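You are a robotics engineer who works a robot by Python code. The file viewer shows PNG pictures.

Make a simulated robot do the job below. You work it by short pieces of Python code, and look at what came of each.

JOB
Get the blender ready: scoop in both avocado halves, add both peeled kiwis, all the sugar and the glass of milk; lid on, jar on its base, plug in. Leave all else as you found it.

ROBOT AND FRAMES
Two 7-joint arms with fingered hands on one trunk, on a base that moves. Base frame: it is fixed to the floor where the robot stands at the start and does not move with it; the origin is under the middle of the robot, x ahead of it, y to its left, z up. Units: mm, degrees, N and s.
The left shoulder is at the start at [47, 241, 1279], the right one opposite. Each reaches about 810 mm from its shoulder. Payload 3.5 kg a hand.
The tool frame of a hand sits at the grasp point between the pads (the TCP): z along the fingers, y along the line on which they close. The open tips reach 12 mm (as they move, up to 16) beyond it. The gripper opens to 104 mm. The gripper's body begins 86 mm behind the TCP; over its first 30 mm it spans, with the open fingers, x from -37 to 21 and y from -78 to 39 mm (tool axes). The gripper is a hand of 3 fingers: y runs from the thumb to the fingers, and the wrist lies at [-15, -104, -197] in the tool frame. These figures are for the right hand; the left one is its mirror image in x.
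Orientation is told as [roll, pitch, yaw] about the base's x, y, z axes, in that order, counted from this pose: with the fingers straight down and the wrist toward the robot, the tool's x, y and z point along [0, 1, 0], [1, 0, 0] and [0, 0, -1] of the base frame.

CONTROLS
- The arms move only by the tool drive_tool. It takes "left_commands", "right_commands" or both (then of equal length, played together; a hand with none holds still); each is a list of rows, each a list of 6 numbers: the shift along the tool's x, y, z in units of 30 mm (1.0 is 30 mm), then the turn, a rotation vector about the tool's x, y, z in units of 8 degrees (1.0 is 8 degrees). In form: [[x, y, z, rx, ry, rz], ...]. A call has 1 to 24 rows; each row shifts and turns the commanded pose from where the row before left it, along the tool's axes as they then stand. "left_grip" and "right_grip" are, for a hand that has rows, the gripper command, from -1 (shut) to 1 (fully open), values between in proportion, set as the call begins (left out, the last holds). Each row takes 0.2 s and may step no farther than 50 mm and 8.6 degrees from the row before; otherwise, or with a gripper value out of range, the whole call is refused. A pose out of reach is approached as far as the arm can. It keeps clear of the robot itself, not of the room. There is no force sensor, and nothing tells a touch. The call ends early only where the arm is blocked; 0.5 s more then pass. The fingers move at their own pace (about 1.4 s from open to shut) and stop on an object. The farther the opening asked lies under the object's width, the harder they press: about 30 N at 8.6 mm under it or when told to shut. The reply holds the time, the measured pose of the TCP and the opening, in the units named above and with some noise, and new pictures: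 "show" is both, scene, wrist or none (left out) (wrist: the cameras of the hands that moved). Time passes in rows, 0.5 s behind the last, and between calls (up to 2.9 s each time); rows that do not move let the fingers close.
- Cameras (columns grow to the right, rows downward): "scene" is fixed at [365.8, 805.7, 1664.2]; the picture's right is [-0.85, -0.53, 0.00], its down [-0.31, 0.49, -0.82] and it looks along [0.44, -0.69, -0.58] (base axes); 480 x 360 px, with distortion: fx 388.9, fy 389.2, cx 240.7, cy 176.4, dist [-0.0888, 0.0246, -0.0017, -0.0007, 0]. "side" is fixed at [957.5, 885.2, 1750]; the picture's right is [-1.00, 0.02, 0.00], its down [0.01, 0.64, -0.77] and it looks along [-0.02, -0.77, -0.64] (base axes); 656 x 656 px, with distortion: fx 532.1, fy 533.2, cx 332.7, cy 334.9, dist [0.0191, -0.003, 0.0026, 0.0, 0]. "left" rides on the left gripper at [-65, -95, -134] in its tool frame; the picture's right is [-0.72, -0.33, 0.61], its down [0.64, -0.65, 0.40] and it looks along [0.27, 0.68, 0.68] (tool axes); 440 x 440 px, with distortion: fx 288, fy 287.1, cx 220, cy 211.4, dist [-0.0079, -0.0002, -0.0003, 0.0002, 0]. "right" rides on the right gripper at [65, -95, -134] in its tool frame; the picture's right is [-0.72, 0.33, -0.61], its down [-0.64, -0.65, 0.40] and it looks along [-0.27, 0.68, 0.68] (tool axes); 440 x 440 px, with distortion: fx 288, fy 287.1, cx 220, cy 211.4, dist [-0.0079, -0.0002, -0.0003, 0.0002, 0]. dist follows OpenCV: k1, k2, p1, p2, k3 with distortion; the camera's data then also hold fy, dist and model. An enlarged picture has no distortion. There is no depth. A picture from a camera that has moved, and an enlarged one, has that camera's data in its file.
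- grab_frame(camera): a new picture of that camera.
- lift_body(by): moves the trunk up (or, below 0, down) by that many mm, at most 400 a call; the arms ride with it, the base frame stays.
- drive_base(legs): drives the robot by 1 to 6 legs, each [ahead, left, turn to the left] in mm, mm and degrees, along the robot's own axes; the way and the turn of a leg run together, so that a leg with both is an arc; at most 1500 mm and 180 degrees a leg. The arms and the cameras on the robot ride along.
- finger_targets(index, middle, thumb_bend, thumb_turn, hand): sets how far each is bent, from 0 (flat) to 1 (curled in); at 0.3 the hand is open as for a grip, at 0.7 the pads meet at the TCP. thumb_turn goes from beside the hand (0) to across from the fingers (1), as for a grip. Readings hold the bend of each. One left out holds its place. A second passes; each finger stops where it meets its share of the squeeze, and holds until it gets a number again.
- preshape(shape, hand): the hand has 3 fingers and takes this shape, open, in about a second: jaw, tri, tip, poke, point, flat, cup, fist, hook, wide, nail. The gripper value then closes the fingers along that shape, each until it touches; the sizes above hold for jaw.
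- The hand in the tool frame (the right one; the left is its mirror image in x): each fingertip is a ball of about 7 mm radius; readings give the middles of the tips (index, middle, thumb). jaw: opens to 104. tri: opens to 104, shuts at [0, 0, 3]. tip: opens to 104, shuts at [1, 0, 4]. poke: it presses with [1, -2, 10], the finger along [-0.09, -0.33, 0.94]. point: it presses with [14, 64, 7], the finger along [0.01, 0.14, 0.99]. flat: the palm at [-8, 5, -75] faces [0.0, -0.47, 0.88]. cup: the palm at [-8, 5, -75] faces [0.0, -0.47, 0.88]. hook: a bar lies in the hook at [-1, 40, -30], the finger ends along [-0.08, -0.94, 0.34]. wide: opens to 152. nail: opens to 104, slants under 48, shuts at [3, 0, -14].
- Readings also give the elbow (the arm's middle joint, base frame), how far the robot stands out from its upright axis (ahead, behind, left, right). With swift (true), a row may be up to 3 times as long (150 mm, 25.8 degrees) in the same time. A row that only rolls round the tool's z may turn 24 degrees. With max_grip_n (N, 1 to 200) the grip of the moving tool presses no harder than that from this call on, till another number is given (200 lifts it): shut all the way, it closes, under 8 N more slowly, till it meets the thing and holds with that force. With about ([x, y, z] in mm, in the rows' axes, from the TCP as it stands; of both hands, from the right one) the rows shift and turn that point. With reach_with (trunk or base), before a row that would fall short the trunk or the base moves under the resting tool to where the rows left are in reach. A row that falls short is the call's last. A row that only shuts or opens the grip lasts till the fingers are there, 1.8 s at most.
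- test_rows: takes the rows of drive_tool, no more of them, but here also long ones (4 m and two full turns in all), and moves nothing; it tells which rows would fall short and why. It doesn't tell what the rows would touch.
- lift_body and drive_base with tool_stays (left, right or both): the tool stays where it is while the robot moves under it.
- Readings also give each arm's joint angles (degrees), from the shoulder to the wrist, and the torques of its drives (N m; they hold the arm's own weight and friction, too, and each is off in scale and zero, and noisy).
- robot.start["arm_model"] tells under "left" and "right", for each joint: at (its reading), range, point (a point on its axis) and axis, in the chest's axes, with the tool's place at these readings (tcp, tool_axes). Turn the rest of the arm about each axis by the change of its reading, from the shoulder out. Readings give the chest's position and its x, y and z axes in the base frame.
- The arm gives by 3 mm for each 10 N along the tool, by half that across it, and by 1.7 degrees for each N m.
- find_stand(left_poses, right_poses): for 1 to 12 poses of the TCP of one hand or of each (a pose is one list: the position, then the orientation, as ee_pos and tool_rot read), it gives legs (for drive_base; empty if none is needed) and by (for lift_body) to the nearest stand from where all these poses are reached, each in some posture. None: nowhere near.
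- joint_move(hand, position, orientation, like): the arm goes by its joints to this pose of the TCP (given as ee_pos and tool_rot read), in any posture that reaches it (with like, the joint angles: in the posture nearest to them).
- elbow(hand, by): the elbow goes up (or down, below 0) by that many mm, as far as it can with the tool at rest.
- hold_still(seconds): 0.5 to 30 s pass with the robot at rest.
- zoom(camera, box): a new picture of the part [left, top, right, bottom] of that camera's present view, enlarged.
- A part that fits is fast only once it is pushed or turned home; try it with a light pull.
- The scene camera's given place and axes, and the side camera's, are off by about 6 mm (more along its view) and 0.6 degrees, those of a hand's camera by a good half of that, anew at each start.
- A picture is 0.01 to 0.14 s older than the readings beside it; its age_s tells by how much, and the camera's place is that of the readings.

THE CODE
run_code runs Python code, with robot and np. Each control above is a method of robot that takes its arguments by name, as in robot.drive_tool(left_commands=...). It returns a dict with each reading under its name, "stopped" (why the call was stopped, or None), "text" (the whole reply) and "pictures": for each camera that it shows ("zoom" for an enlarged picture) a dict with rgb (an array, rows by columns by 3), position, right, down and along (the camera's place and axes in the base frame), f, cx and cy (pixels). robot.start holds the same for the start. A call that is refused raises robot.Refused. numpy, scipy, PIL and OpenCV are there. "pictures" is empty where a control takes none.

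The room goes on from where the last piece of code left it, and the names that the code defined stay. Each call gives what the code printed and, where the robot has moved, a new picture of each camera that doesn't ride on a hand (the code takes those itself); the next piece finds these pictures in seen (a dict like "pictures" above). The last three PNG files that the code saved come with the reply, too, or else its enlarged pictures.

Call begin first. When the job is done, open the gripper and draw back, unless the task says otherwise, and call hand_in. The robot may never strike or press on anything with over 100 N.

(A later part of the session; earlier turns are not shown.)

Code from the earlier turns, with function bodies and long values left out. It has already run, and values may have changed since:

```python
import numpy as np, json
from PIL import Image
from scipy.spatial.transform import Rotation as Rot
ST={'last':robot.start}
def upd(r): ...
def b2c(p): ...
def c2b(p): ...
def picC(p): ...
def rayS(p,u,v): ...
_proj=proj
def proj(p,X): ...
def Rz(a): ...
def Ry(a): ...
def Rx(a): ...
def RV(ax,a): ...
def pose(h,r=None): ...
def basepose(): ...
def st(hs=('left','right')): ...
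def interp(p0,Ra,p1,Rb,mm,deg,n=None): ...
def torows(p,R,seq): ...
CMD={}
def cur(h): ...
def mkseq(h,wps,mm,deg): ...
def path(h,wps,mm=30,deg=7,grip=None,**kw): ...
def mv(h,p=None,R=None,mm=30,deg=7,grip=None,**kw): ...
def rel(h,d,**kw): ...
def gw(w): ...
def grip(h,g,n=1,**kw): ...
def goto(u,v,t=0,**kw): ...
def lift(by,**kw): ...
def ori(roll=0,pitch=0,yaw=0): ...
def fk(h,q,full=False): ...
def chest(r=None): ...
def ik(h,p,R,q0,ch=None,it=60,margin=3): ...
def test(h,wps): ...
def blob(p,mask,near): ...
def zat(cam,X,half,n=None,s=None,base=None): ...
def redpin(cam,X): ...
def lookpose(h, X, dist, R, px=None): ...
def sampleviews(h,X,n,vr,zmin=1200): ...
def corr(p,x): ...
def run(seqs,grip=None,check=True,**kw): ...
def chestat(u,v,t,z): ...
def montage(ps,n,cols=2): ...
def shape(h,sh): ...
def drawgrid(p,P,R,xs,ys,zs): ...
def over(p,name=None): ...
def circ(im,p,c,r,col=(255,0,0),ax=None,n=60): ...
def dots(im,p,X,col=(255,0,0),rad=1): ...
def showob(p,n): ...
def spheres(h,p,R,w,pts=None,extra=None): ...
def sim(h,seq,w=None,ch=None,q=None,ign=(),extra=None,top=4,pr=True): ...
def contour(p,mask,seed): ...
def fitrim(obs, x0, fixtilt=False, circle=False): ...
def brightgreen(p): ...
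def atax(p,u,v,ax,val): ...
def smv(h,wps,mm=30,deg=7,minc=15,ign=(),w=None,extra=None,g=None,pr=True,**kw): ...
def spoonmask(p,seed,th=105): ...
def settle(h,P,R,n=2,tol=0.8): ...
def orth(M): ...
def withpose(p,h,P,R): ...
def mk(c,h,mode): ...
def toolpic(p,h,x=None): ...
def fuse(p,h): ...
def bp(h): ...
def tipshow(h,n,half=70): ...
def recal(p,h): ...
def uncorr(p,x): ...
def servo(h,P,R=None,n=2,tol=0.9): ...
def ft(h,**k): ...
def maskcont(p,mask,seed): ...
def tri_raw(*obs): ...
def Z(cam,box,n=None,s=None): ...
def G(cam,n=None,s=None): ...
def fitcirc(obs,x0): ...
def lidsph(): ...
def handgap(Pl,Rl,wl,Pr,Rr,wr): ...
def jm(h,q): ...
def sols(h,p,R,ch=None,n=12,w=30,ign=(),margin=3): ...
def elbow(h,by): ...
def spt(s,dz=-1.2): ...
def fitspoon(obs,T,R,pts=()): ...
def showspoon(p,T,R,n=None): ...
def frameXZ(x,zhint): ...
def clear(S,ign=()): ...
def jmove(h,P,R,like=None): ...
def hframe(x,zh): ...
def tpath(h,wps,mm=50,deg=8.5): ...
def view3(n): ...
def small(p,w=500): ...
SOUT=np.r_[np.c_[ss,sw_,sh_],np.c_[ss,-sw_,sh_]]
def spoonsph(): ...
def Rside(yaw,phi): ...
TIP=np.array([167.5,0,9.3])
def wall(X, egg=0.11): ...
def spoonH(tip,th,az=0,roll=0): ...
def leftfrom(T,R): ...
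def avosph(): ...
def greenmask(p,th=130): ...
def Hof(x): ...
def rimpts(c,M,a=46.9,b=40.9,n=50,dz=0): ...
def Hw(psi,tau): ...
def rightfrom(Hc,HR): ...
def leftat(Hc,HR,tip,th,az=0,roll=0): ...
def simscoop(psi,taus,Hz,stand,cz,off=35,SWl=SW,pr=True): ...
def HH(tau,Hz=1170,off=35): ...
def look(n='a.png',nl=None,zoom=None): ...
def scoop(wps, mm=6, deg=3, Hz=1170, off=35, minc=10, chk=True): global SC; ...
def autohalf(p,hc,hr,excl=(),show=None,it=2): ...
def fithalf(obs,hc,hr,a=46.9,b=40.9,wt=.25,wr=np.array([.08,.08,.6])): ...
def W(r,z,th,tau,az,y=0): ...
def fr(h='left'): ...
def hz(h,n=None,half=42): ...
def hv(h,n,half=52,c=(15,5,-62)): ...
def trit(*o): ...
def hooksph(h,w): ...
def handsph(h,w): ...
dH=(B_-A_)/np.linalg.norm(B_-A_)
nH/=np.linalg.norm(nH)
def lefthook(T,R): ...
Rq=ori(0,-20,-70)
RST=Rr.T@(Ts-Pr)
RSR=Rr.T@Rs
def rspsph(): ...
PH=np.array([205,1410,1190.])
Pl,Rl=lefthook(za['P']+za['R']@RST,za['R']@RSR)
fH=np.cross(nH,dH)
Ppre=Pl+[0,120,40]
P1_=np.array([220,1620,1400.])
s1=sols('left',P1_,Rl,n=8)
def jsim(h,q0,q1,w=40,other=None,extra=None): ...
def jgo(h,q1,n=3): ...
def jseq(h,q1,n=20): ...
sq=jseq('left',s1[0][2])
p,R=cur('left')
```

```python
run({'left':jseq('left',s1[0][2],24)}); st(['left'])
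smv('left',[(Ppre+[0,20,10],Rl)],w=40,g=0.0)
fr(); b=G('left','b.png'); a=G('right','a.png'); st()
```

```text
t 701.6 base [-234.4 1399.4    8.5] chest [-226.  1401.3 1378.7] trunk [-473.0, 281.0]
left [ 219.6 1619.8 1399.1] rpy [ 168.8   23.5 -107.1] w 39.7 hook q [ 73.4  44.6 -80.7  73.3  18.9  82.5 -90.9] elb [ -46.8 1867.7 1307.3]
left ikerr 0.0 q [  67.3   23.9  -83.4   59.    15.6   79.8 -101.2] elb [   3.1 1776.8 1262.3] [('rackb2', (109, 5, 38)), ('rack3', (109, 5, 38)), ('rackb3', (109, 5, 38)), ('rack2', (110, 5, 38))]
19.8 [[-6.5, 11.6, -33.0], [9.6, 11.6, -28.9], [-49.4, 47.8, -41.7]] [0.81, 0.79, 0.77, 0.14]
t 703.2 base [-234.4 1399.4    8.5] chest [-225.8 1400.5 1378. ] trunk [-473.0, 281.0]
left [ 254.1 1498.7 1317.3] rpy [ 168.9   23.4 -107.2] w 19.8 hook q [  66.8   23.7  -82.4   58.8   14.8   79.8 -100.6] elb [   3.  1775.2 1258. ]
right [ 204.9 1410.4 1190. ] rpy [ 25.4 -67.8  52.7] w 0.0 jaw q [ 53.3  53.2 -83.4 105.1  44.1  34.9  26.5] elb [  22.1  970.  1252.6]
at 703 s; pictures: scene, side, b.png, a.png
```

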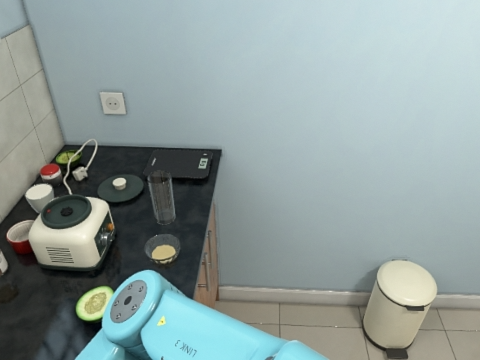

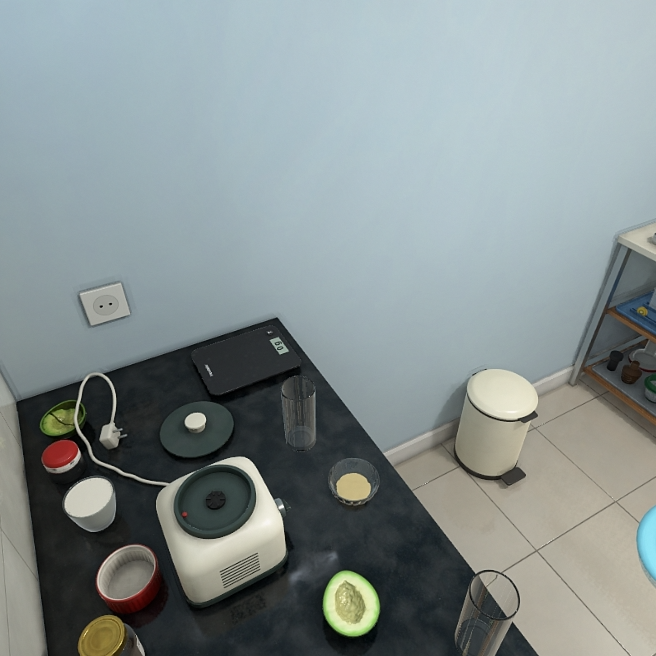

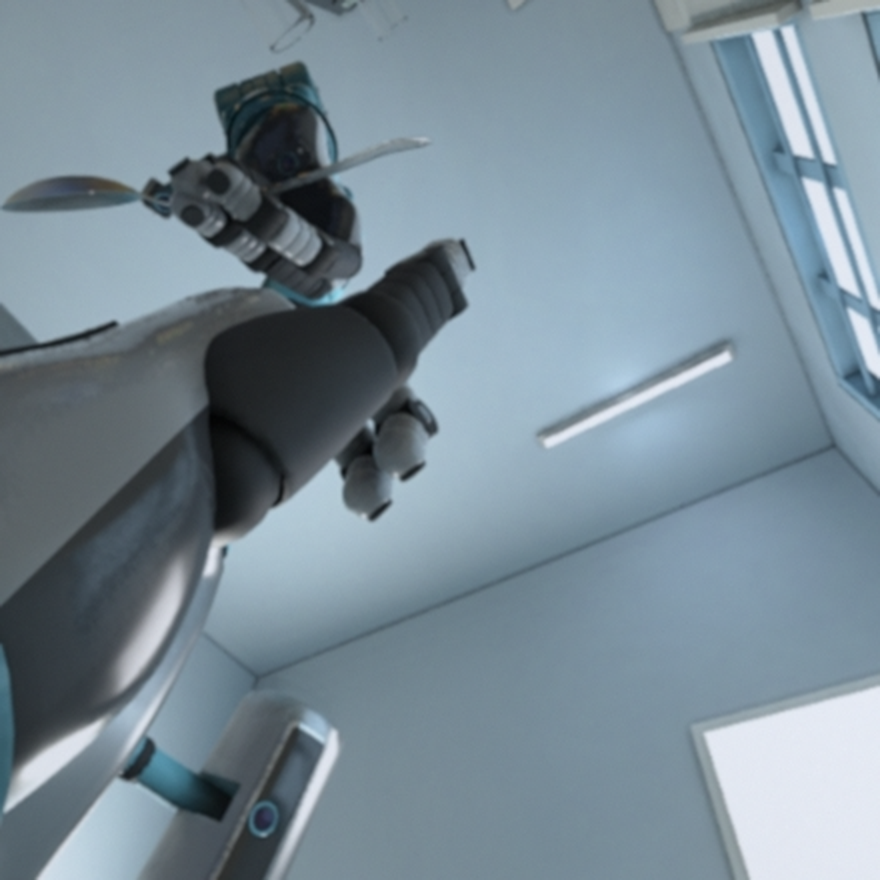

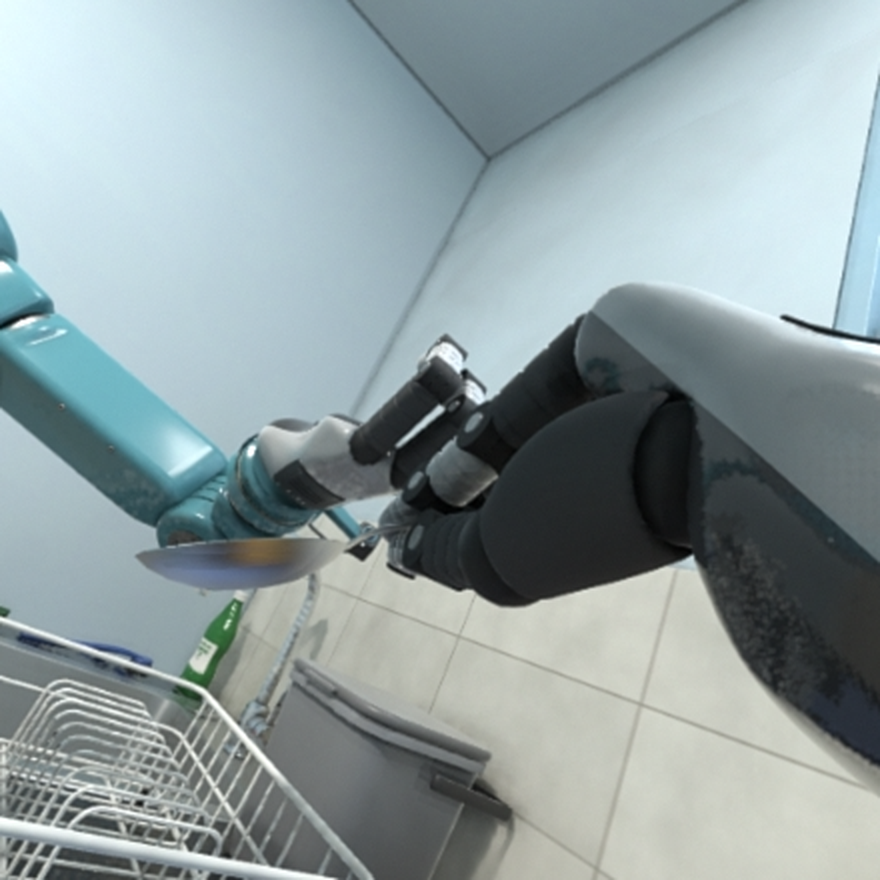

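```python
zb=Z('left',[0,0,230,230],'a.png'); za=Z('right',[50,130,350,430])
p,R=cur('left'); smv('left',[(p+[10,-10,-55],R)],w=20)
zc=G('left',s=1); u_,v_=_proj(zc,PH); print(u_,v_)
zc=Z('left',[0,30,260,290],'b.png'); Image.fromarray(over(za)).save('c.png')
```

```text
left ikerr 0.1 q [  63.5   14.6  -83.7   41.    13.2   89.6 -103. ] elb [  12.5 1728.8 1238.4] [('rack3', (54, 1, 38)), ('rackb3', (54, 1, 38)), ('rack2', (55, 1, 38)), ('rack4', (55, 1, 38))]
132.67304573767316 165.0034814120781
at 704 s; pictures: scene, side, a.png, b.png, c.png
```

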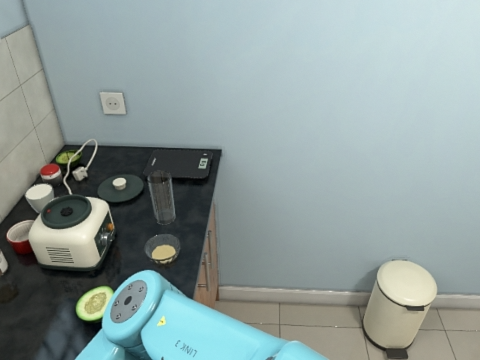

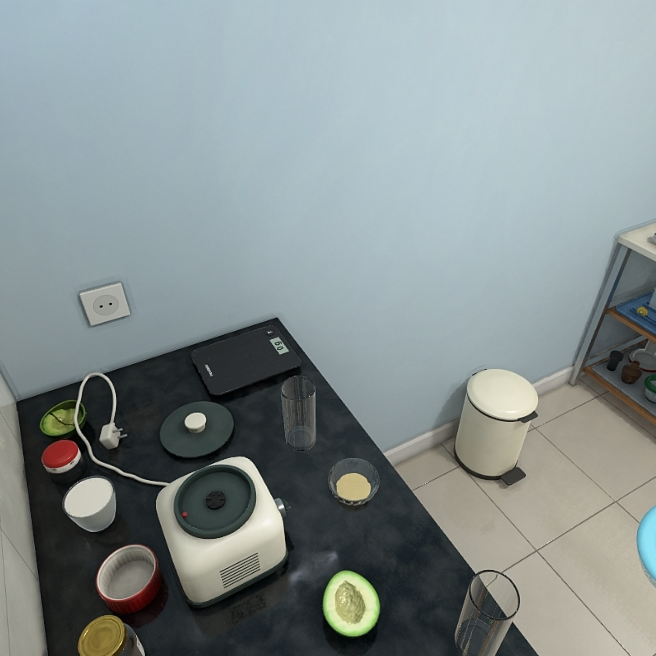

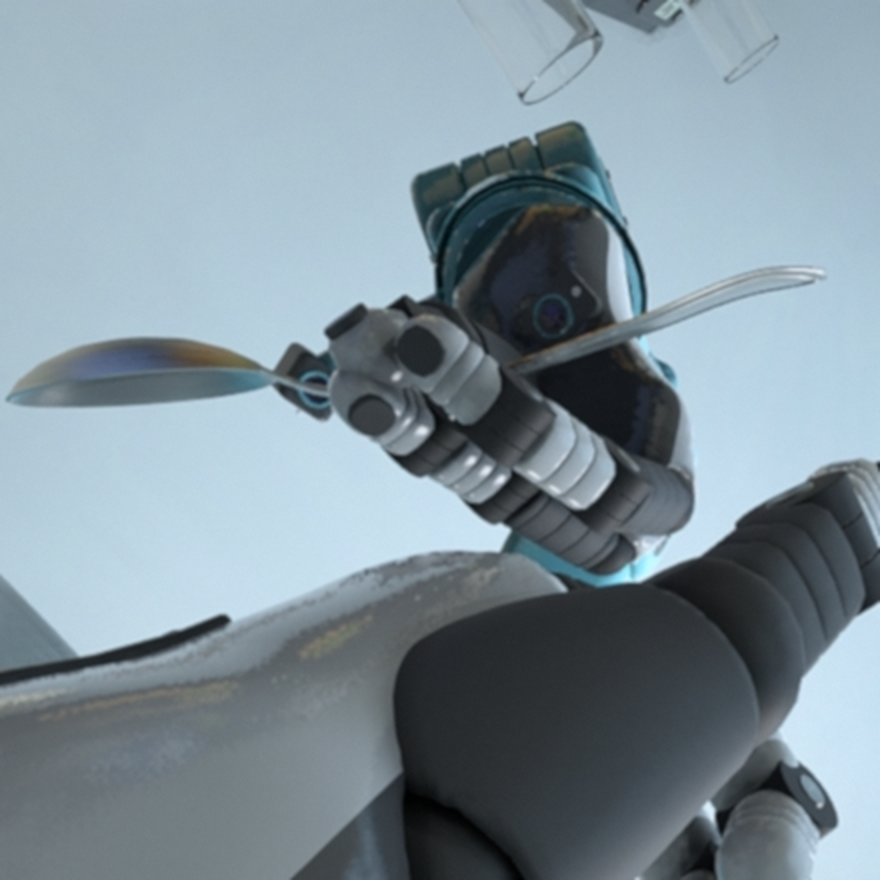

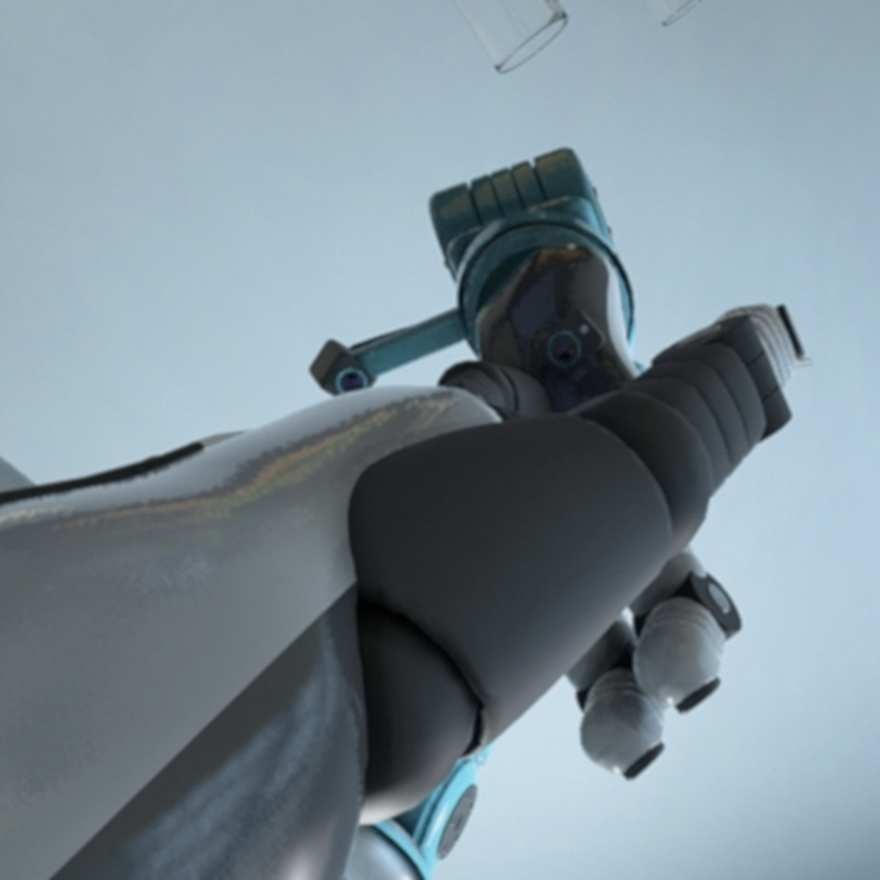

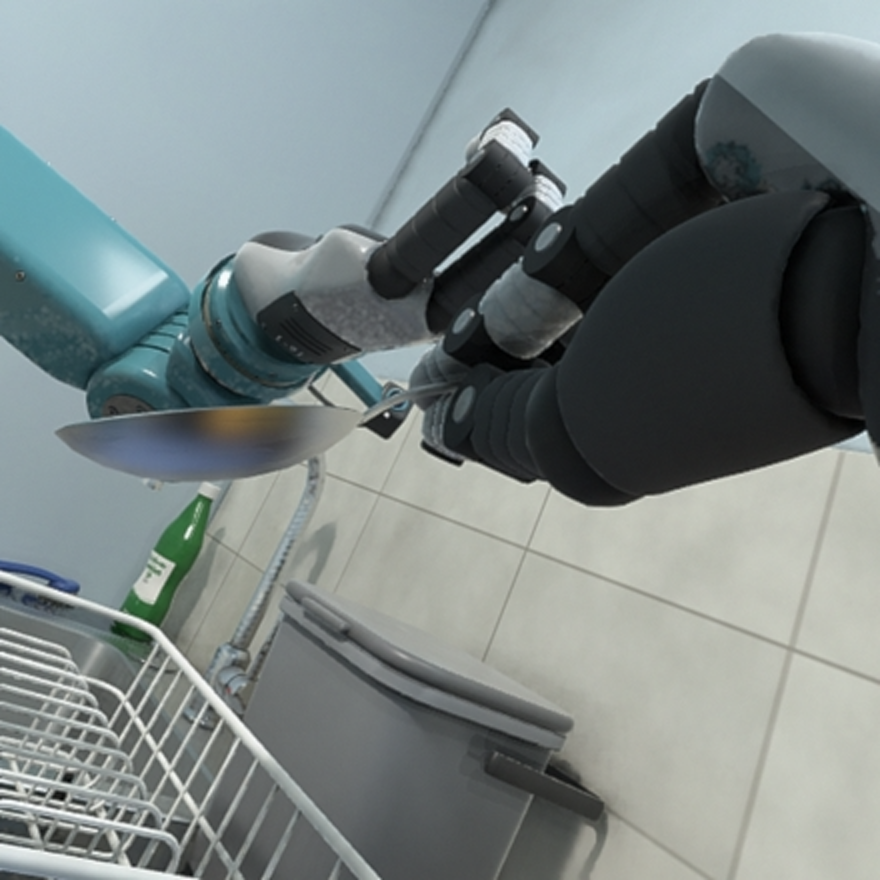

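```python
p,R=cur('left'); Rn_=Rot.from_rotvec(R@dH*np.radians(-28)).as_matrix()
for sg in(-28,28):
    Q=Rot.from_rotvec((R@dH)*np.radians(sg)).as_matrix(); pp=PH+Q@(Ppre+[0,30,10]-PH); print(sg,pp)
    if pp[2]>1330: tgt=(pp,Q@R)
smv('left',[(p+[0,20,60],R),tgt],w=20)
zc=G('left',s=1); u_,v_=_proj(zc,PH); print(u_,v_)
zc=Z('left',[0,0,240,240],'b.png'); za=Z('right',[50,130,350,430],'c.png')
```

```text
-28 [ 228.6 1441.9 1353.5]
28 [ 274.8 1549.3 1253.5]
left ikerr 0.0 q [ 84.5  33.7 -90.6  83.2   0.1  53.3 -91.2] elb [  -2.  1822.9 1343.7] [('rack3', (74, 0, 38)), ('rackb3', (74, 0, 38)), ('rackb4', (74, 0, 38)), ('rackb2', (75, 0, 38))]
104.09885881858574 95.0287041514939
at 706 s; pictures: scene, side, b.png, c.png
```

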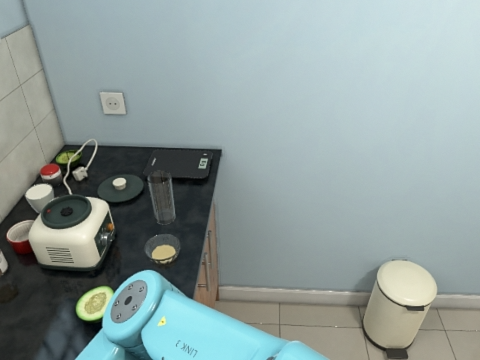

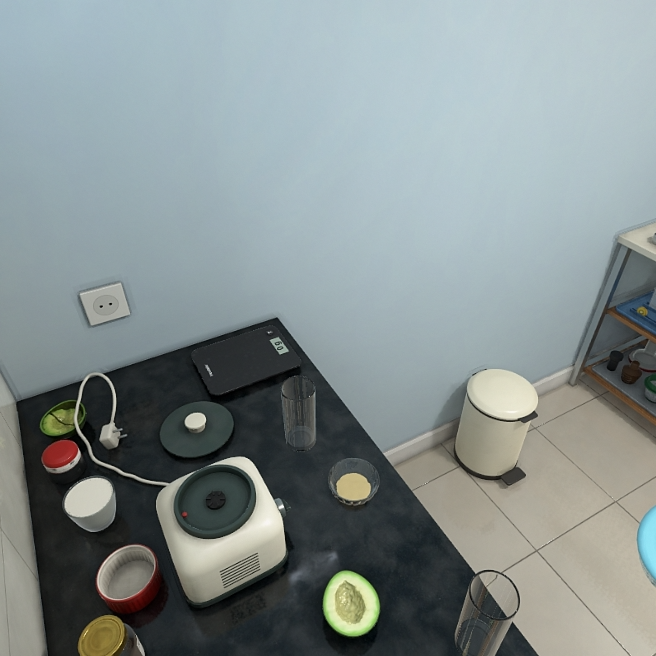

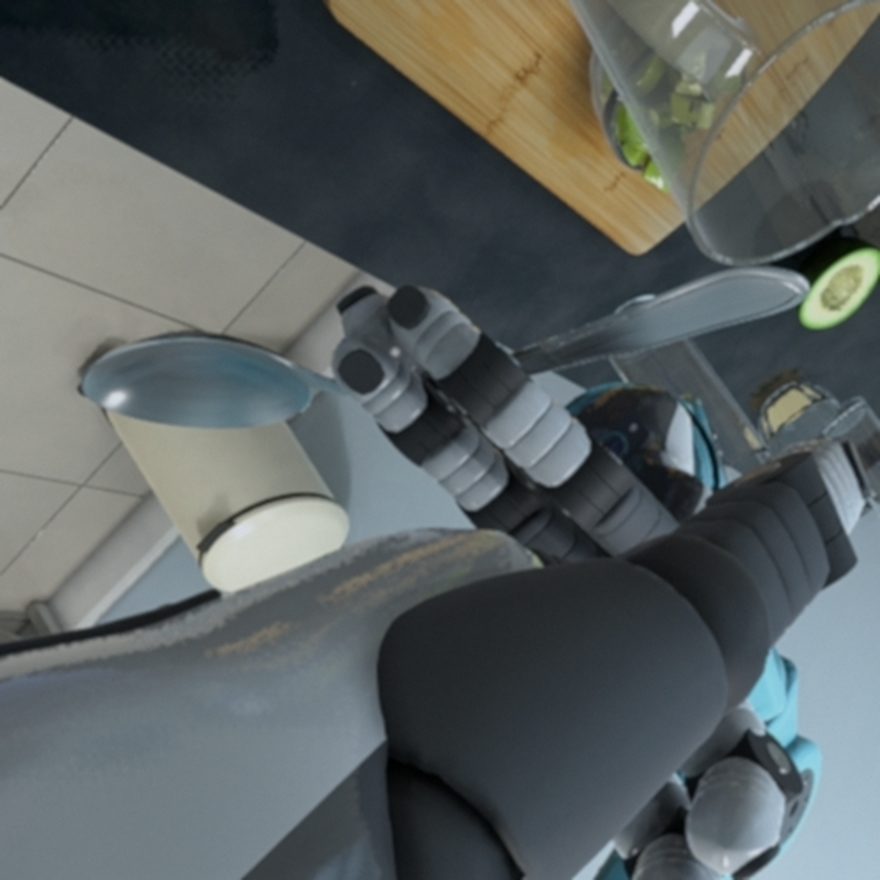

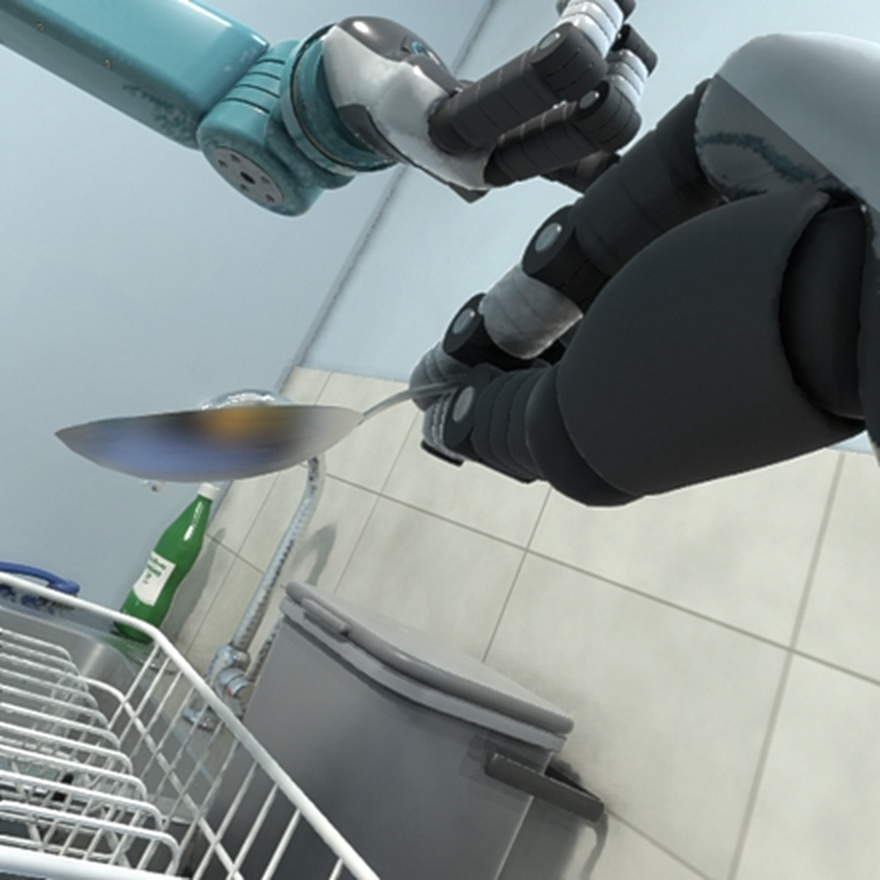

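```python
Pa=np.array([(120,419),(200,410),(280,405),(345,408),(385,402),(430,386)],float)
Pb=np.array([(60,407),(150,404),(240,392),(70,379),(160,370),(240,368),(300,385),(560,355),(660,320),(750,282)],float)
Pc=np.array([(100,357),(160,337),(230,338),(290,360),(285,418),(210,428),(130,417),(560,338),(690,284),(760,267),(560,370),(680,337),(770,315)],float)
Ts,Rs=za['P']+za['R']@RST,za['R']@RSR
Ts,Rs,e=fitspoon([(za,Pa),(zb,Pb),(zc,Pc)],Ts,Rs,pts=[(za,167.5,55,434),(zb,167.5,8,399),(zb,0,826,274),(zc,167.5,82,386),(zc,0,808,286)]); print(e)
RST=za['R'].T@(Ts-za['P']); RSR=za['R'].T@Rs; print('tail',RST,'s92',RST+RSR@spt(92),'tip',RST+RSR@TIP,'n',RSR[:,2])
showspoon(za,Ts,Rs,'a.png'); showspoon(zb,Ts,Rs,'b.png'); showspoon(zc,Ts,Rs,'c.png')
Pl,Rl=lefthook(Ts,Rs); print(Pl,[handgap(Pl,Rl,w,za['P'],za['R'],2) for w in(20,10,3)],sorted((round(v[0]),k) for k,v in clear(spheres('left',Pl,Rl,30)).items())[:2],sols('left',Pl,Rl,n=4)[:1])
def spgap(P,R,w,T_,R_):
    S=spheres('left',P,R,w); X=T_+SOUT@R_.T; D=np.linalg.norm(S[:,None,:3]-X[None],axis=2)-S[:,3:4]; i=np.unravel_index(D.argmin(),D.shape); return round(float(D.min()),1),int(i[0])
for off in([0,0,0],[0,0,-14],[-10,-30,-14],[-20,-50,-14],[-20,-70,-5],[-40,0,-14],[-80,0,-14]):
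    P_=Pl+Rl@(dH*off[0]+fH*off[1]+nH*off[2]); print(off,P_,spgap(P_,Rl,20,Ts,Rs),handgap(P_,Rl,20,za['P'],za['R'],2)[0],sorted((round(v[0]),k) for k,v in clear(spheres('left',P_,Rl,30)).items())[:1],[s_[0] for s_ in sols('left',P_,Rl,n=3)])
```

```text
0.9323099959769118
tail [-79.5  35.3 -40.4] s92 [  0.7  -1.6 -10.6] tip [ 56.4 -45.9  15. ] n [ 0.6  0.8 -0.1]
[ 243.4 1361.7 1277.3] [(-8.2, (np.int64(13), np.int64(33))), (-6.9, (np.int64(13), np.int64(11))), (-7.7, (np.int64(13), np.int64(11)))] [(64, 'rack3'), (67, 'rack4')] [(9, 66, array([  63.9,  -14. ,  -83.8,   11.3,   14.3,  100.6, -107.1]), array([  24. , 1580. , 1246.5]))]
[0, 0, 0] [ 243.4 1361.7 1277.3] (0.6, 24) -8.2 [(64, 'rack3')] [9, 8]
[0, 0, -14] [ 246.1 1358.5 1263.9] (10.0, 9) -2.2 [(54, 'rack3')] []
[-10, -30, -14] [ 266.4 1382.6 1262.1] (-6.1, 4) 15.2 [(41, 'rack4')] []
[-20, -50, -14] [ 283.  1397.6 1261.8] (-5.3, 13) 26.5 [(36, 'rack4')] []
[-20, -70, -5] [ 288.8 1418.  1267.4] (8.8, 13) 28.6 [(39, 'rack4')] []
[-40, 0, -14] [ 282.4 1345.2 1274.4] (14.6, 19) 28.2 [(70, 'rack4')] []
[-80, 0, -14] [ 318.6 1332.  1284.8] (26.1, 33) 64.7 [(87, 'rack5')] []
at 706 s; pictures: a.png, b.png, c.png
```

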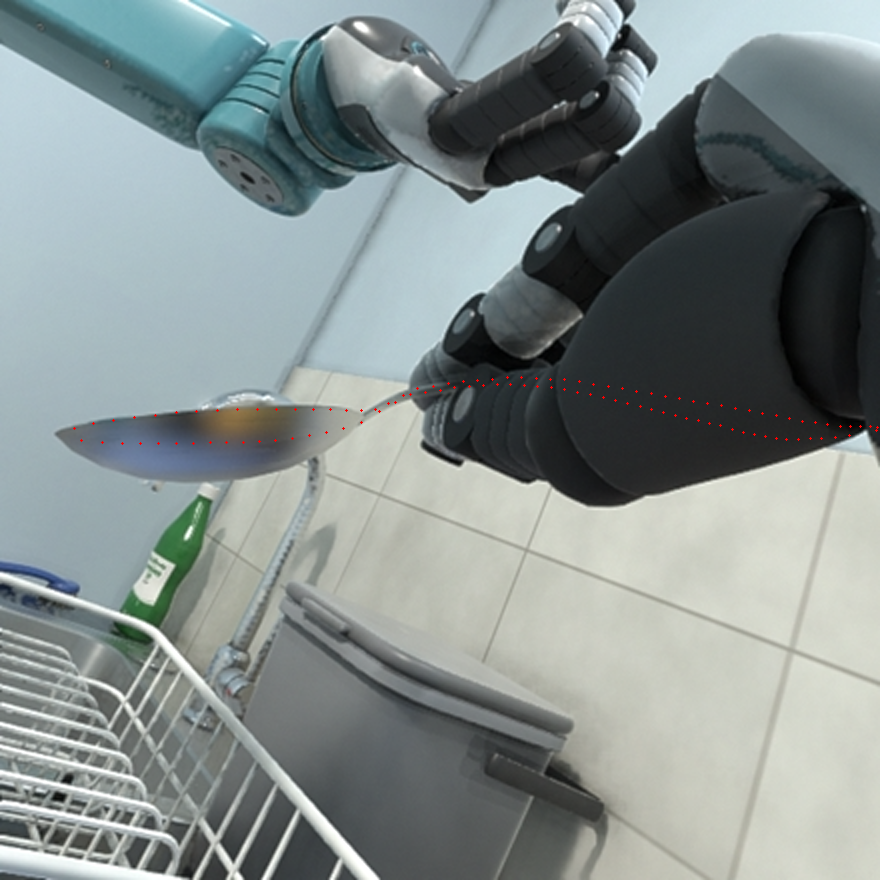

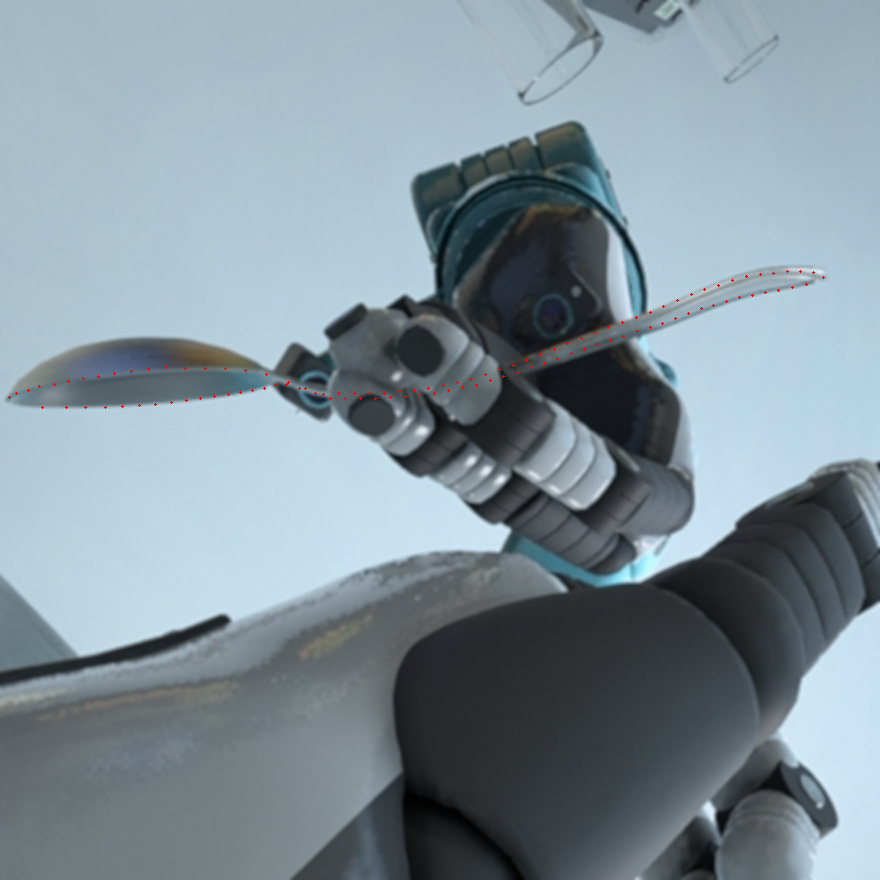

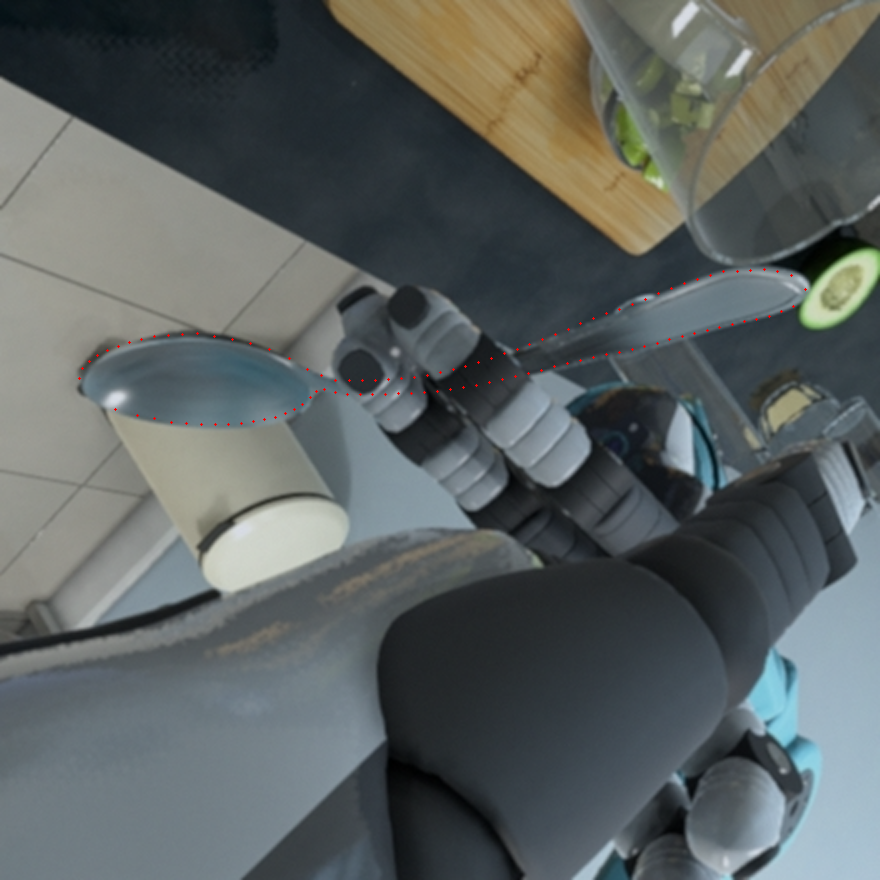

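```python
Pr,Rr=za['P'],za['R']
def tilted(Ts,Rs,ang,yw=0):
    c=Ts+Rs@spt(90); Rn=Rs@Ry(-ang)@Rz(yw); return c-Rn@spt(90),Rn
for ang,yw in((8,0),(12,0),(10,4),(10,-4)):
    T_,R_=tilted(Ts,Rs,ang,yw); Pl,Rl=lefthook(T_,R_); print(ang,yw,Rr.T@(T_-Pr),[handgap(Pl,Rl,w,Pr,Rr,2) for w in(20,10,3)],spgap(Pl,Rl,20,Ts,Rs))
T_,R_=tilted(Ts,Rs,12); Pl,Rl=lefthook(T_,R_)
Pe=Pl+Rl@(dH*-70+nH*0)
for k in np.linspace(0,1,8): print(spgap(Pl*k+Pe*(1-k),Rl,20,Ts,Rs),end=' ')
print()
for hd,cz in((8.5,1300),(-8,1378),(-8,1320),(-15,1340)):
    ch=chestat(-234,1399,hd,cz)
    print(hd,cz,[(s_[0],s_[1],s_[2]) for s_ in sols('left',Pl,Rl,ch,n=3)[:1]],[(s_[0],s_[1],s_[2]) for s_ in sols('left',Pe,Rl,ch,n=3)[:1]]); sim('right',[(Pr,Rr)]*3,w=2,ch=ch)
```

```text
8 0 [-84.4  23.7 -38.6] [(-5.0, (np.int64(13), np.int64(33))), (0.3, (np.int64(14), np.int64(11))), (-1.0, (np.int64(13), np.int64(11)))] (7.0, 33)
12 0 [-86.2  17.7 -37.5] [(-3.0, (np.int64(13), np.int64(33))), (1.3, (np.int64(34), np.int64(19))), (1.3, (np.int64(34), np.int64(19)))] (9.1, 33)
10 4 [-86.6  22.2 -32.1] [(0.3, (np.int64(13), np.int64(33))), (0.5, (np.int64(34), np.int64(19))), (0.5, (np.int64(34), np.int64(19)))] (5.9, 9)
10 -4 [-83.7  19.  -43.9] [(-8.0, (np.int64(13), np.int64(33))), (-1.2, (np.int64(13), np.int64(33))), (-1.3, (np.int64(13), np.int64(11)))] (7.4, 34)
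(25.3, 34) (21.1, 34) (17.7, 34) (14.6, 19) (12.8, 19) (10.2, 9) (9.1, 9) (9.1, 33) 
8.5 1300 [(30, 63, array([  82.7,    7.1, -108.3,   61. ,   44.7,   73.9, -111.8]))] []
right ikerr 0.0 q [ 58.5  58.9 -76.2 118.7  51.3  23.7  25.3] elb [  31.6  949.  1200.2] [('jar', (50, 0, 38)), ('jhandle', (84, 0, 36)), ('spout', (116, 2, 38)), ('glassA', (119, 0, 49))]
-8 1378 [(45, 61, array([ 42.3,  22.3, -52.2,  70. ,  -8.5,  66.1, -94.2]))] [(32, 81, array([ 55.5,   8.6, -54.4,  37.6,  -7.7,  80.1, -93.8]))]
right ikerr 0.0 q [ 64.1  30.8 -92.2  89.2  34.6  38.   40.7] elb [ -13.2  994.  1247.9] [('jar', (50, 0, 38)), ('jhandle', (84, 0, 36)), ('spout', (116, 2, 38)), ('kbowl', (162, 2, 38))]
-8 1320 [(52, 54, array([ 48.3,  28.6, -56.2,  82.5,  -1.5,  56.2, -93.4]))] [(40, 69, array([ 58.6,  17.3, -58.8,  57.4,  -1.2,  66.8, -91.4]))]
right ikerr 0.0 q [ 69.9  34.5 -89.3  99.   38.   30.   41.5] elb [  -5.1  975.4 1213.4] [('jar', (50, 0, 38)), ('jhandle', (84, 0, 36)), ('spout', (116, 2, 38)), ('glassA', (157, 0, 49))]
-15 1340 [(57, 54, array([ 37.5,  34.4, -46. ,  87.5,  -5.2,  56. , -93.6]))] [(49, 67, array([ 49.7,  25.5, -50.4,  65.2,  -4.5,  64.7, -91.9]))]
right ikerr 0.1 q [ 71.3  23.4 -94.1  87.7  34.3  36.4  46.4] elb [ -24.2  997.  1230.9] [('jar', (50, 0, 38)), ('jhandle', (84, 0, 36)), ('spout', (116, 2, 38)), ('kbowl', (162, 2, 38))]
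at 706 s; pictures: none, as the robot has not moved
```

```python
r=upd(robot.drive_base(legs=[[0,0,-20]],tool_stays='both')); CMD.clear(); print(r['stopped']); st()
grip('left',-0.35,n=3); fr()
za=Z('right',[50,130,350,430]); showspoon(za,za['P']+za['R']@RST,za['R']@RSR,'a.png')
zc=Z('left',[0,0,240,240]); showspoon(zc,za['P']+za['R']@RST,za['R']@RSR,'b.png');
```

```text
None
t 709.2 base [-238.8 1400.   -11.7] chest [-226.5 1398.1 1383.2] trunk [-476.0, 278.0]
left [ 229.3 1440.5 1355.5] rpy [ 169.7   51.5 -102.5] w 19.8 hook q [ 80.4  66.5 -88.3 106.7   2.3  43.  -95. ] elb [  35.2 1860.9 1353.9]
right [ 204.8 1409.8 1191.3] rpy [ 25.2 -68.   52.5] w 0.0 jaw q [ 65.1  25.4 -93.8  83.   32.5  40.6  44.1] elb [ -27.8 1007.7 1253.2]
13.1 [[-7.5, 8.0, -40.6], [10.1, 8.7, -36.3], [-48.8, 48.6, -42.4]] [0.86, 0.84, 0.76, 0.13]
at 711 s; pictures: scene, side, a.png, b.png
```

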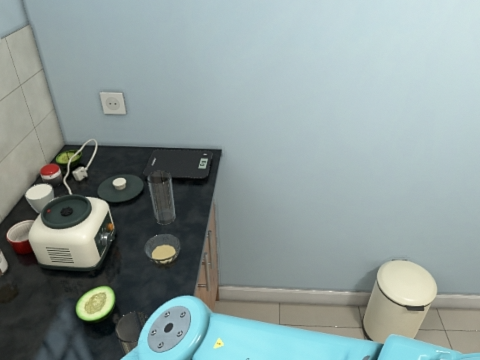

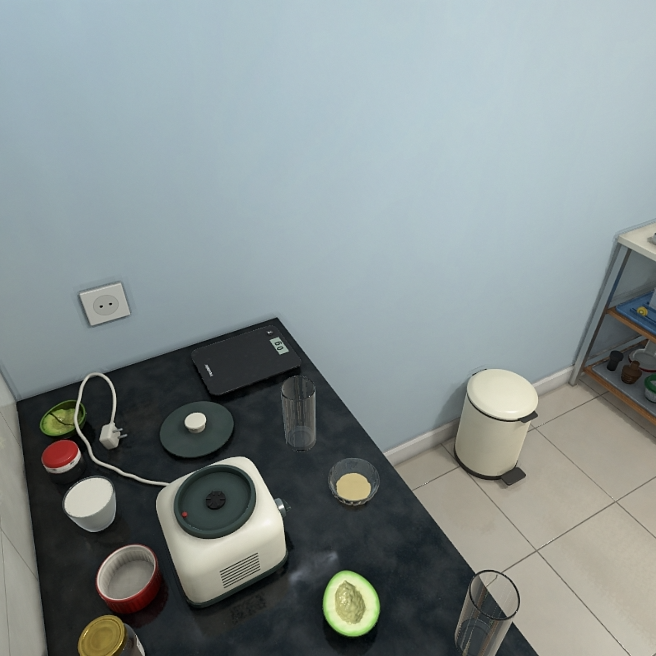

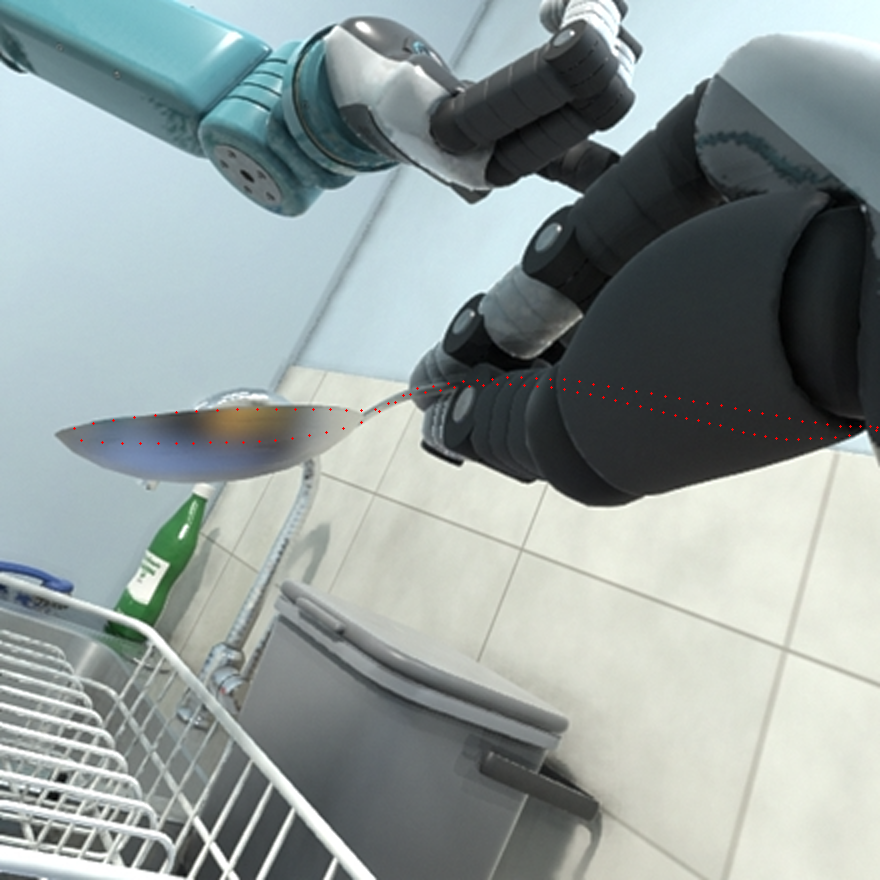

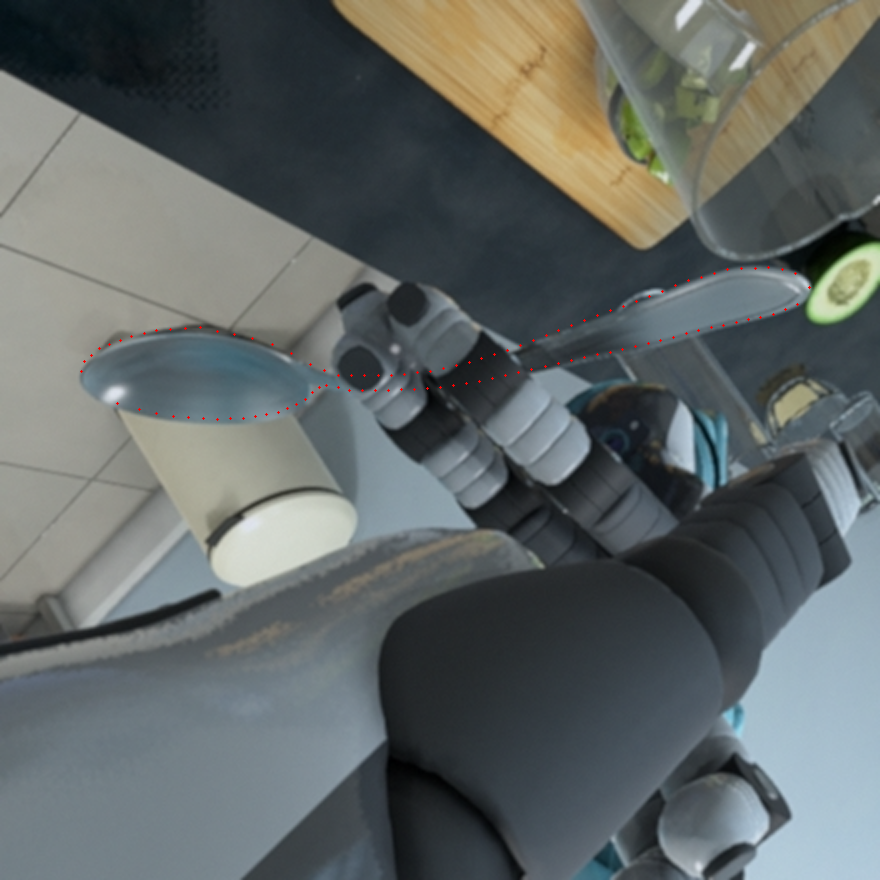

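```python
Pr,Rr=za['P'],za['R']; Ts,Rs=Pr+Rr@RST,Rr@RSR
T_,R_=tilted(Ts,Rs,11); Pl,Rl=lefthook(T_,R_)
Pe=Pl+Rl@(dH*-85)
p,R=cur('left')
wps=[(Pe+[0,90,50],Rl),(Pe,Rl)]
sq=mkseq('left',wps,15,4); print(min(spgap(p_,r_,13,Ts,Rs)[0] for p_,r_ in sq),min(handgap(p_,r_,13,Pr,Rr,2)[0] for p_,r_ in sq))
assert min(spgap(p_,r_,13,Ts,Rs)[0] for p_,r_ in sq)>15
smv('left',wps,mm=15,deg=4,w=13); servo('left',Pe)
def hlook():
    a=G('right'); Ts,Rs=a['P']+a['R']@RST,a['R']@RSR; showspoon(a,Ts,Rs,'a.png')
    b=G('left'); showspoon(b,Ts,Rs,'b.png'); print('tail in left',b['R'].T@(Ts-b['P']),'s45',b['R'].T@(Ts+Rs@spt(45)-b['P']))
hlook(); st()
```

```text
8.1 51.8
Traceback (most recent call last):
  File "code169", line 7, in <module>
    assert min(spgap(p_,r_,13,Ts,Rs)[0] for p_,r_ in sq)>15
           ^^^^^^^^^^^^^^^^^^^^^^^^^^^^^^^^^^^^^^^^^^^^^^^^
AssertionError
at 711 s; pictures: none, as the robot has not moved
```

```python
wps=[(Pl+Rl@(dH*-110)+[0,80,50],Rl),(Pl+Rl@(dH*-110),Rl),(Pe,Rl)]
sq=mkseq('left',wps,15,4); g_=min(spgap(p_,r_,13,Ts,Rs)[0] for p_,r_ in sq); print(g_)
assert g_>15
smv('left',wps,mm=15,deg=4,w=13); servo('left',Pe)
def hlook():
    a=G('right'); Ts,Rs=a['P']+a['R']@RST,a['R']@RSR; showspoon(a,Ts,Rs,'a.png')
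    b=G('left'); showspoon(b,Ts,Rs,'b.png'); print('tail in left',b['R'].T@(Ts-b['P']),'s45',b['R'].T@(Ts+Rs@spt(45)-b['P']))
hlook(); st()
```

```text
27.6
left ikerr 20.4 q [ 65.4  -1.  -79.7   5.   18.6  98.  -98.2] elb [ 101.1 1543.2 1254. ] [('rack5', (86, 18, 38)), ('rack4', (87, 18, 38)), ('bigbowl', (95, 16, 38)), ('rack6', (95, 14, 38))]
left hand would fall short: row 15, 16, 17 (row 15: the arm is stretched; short by 7.0 mm and 0.0 degrees; another posture of the arm reaches the last pose; with reach_with the robot looks for a place from which the rows are in reach)
left fingertips at the last pose, as now bent (base frame): [[679.0, 1090.0, 1230.0], [664.0, 1086.0, 1238.0], [723.0, 1060.0, 1204.0]]
Traceback (most recent call last):
  File "code170", line 4, in <module>
    smv('left',wps,mm=15,deg=4,w=13); servo('left',Pe)
    ~~~^^^^^^^^^^^^^^^^^^^^^^^^^^^^^
  File "code28", line 8, in smv
    return run({h:seq},{h:g},**kw)
  File "code22", line 11, in run
    if 'would fall short' in t: print(t); raise RuntimeError('would fall short')
                                          ^^^^^^^^^^^^^^^^^^^^^^^^^^^^^^^^^^^^^^
RuntimeError: would fall short
at 711 s; pictures: scene, side
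```

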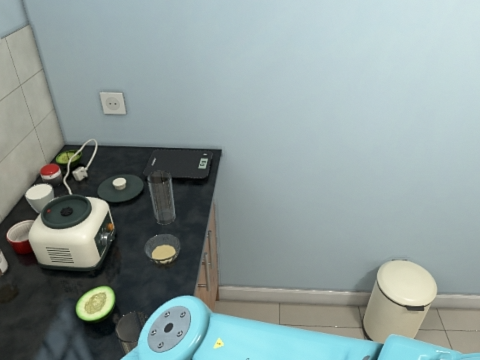

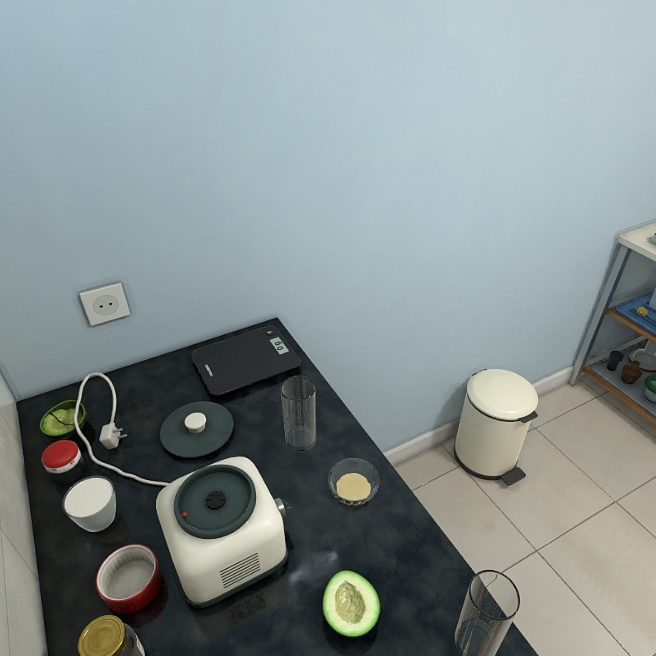

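```python
lift(-60,tool_stays='both'); st()
za=G('right'); Pr,Rr=za['P'],za['R']; Ts,Rs=Pr+Rr@RST,Rr@RSR
T_,R_=tilted(Ts,Rs,11); Pl,Rl=lefthook(T_,R_); Pe=Pl+Rl@(dH*-85)
wps=[(Pl+Rl@(dH*-105)+[0,80,50],Rl),(Pl+Rl@(dH*-100),Rl),(Pe,Rl)]
sq=mkseq('left',wps,15,4); g_=min(spgap(p_,r_,13,Ts,Rs)[0] for p_,r_ in sq); print(g_)
assert g_>15
smv('left',wps,mm=15,deg=4,w=13); servo('left',Pe)
def hlook():
    a=G('right'); Ts,Rs=a['P']+a['R']@RST,a['R']@RSR; showspoon(a,Ts,Rs,'a.png')
    b=G('left'); showspoon(b,Ts,Rs,'b.png'); print('tail in left',b['R'].T@(Ts-b['P']),'s45',b['R'].T@(Ts+Rs@spt(45)-b['P']))
hlook(); st()
```

```text
t 712.3 base [-238.8 1400.   -11.6] chest [-219.6 1396.3 1324.8] trunk [-416.0, 338.0]
left [ 228.8 1440.4 1354.5] rpy [ 169.7   51.5 -102.5] w 13.1 hook q [ 89.4  68.6 -86.9 110.1   0.1  41.4 -84.5] elb [  35.5 1865.7 1315.4]
right [ 204.8 1409.9 1191.8] rpy [ 25.2 -67.9  52.4] w 0.0 jaw q [ 70.8  29.1 -90.8  93.1  34.9  32.6  45.6] elb [ -20.3  983.1 1217.5]
21.0
left ikerr 0.3 q [  67.8   21.   -78.9   51.9   20.6   71.8 -101.9] elb [ 124.8 1655.5 1204.5] [('rack4', (83, 17, 42)), ('rack3', (85, 17, 43)), ('rack5', (86, 17, 38)), ('rack2', (92, 17, 44))]
at [ 332.4 1321.8 1273.4] err [-1.3  0.7  0.3]
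tail in left [ 48.6   0.9 -66.9] s45 [ 85.7   7.3 -92.3]
t 717.4 base [-238.8 1400.   -11.6] chest [-216.7 1396.  1322.5] trunk [-416.0, 338.0]
left [ 332.5 1321.7 1272.5] rpy [ 164.8   19.4 -115.4] w 13.1 hook q [  67.2   21.7  -77.3   53.6   19.1   70.8 -101.3] elb [ 125.4 1660.7 1197.8]
right [ 204.8 1410.  1191.3] rpy [ 25.3 -67.9  52.4] w 0.0 jaw q [ 71.1  29.3 -90.6  93.5  35.   32.2  45.7] elb [ -20.   986.7 1214.8]
at 717 s; pictures: scene, side, a.png, b.png
```

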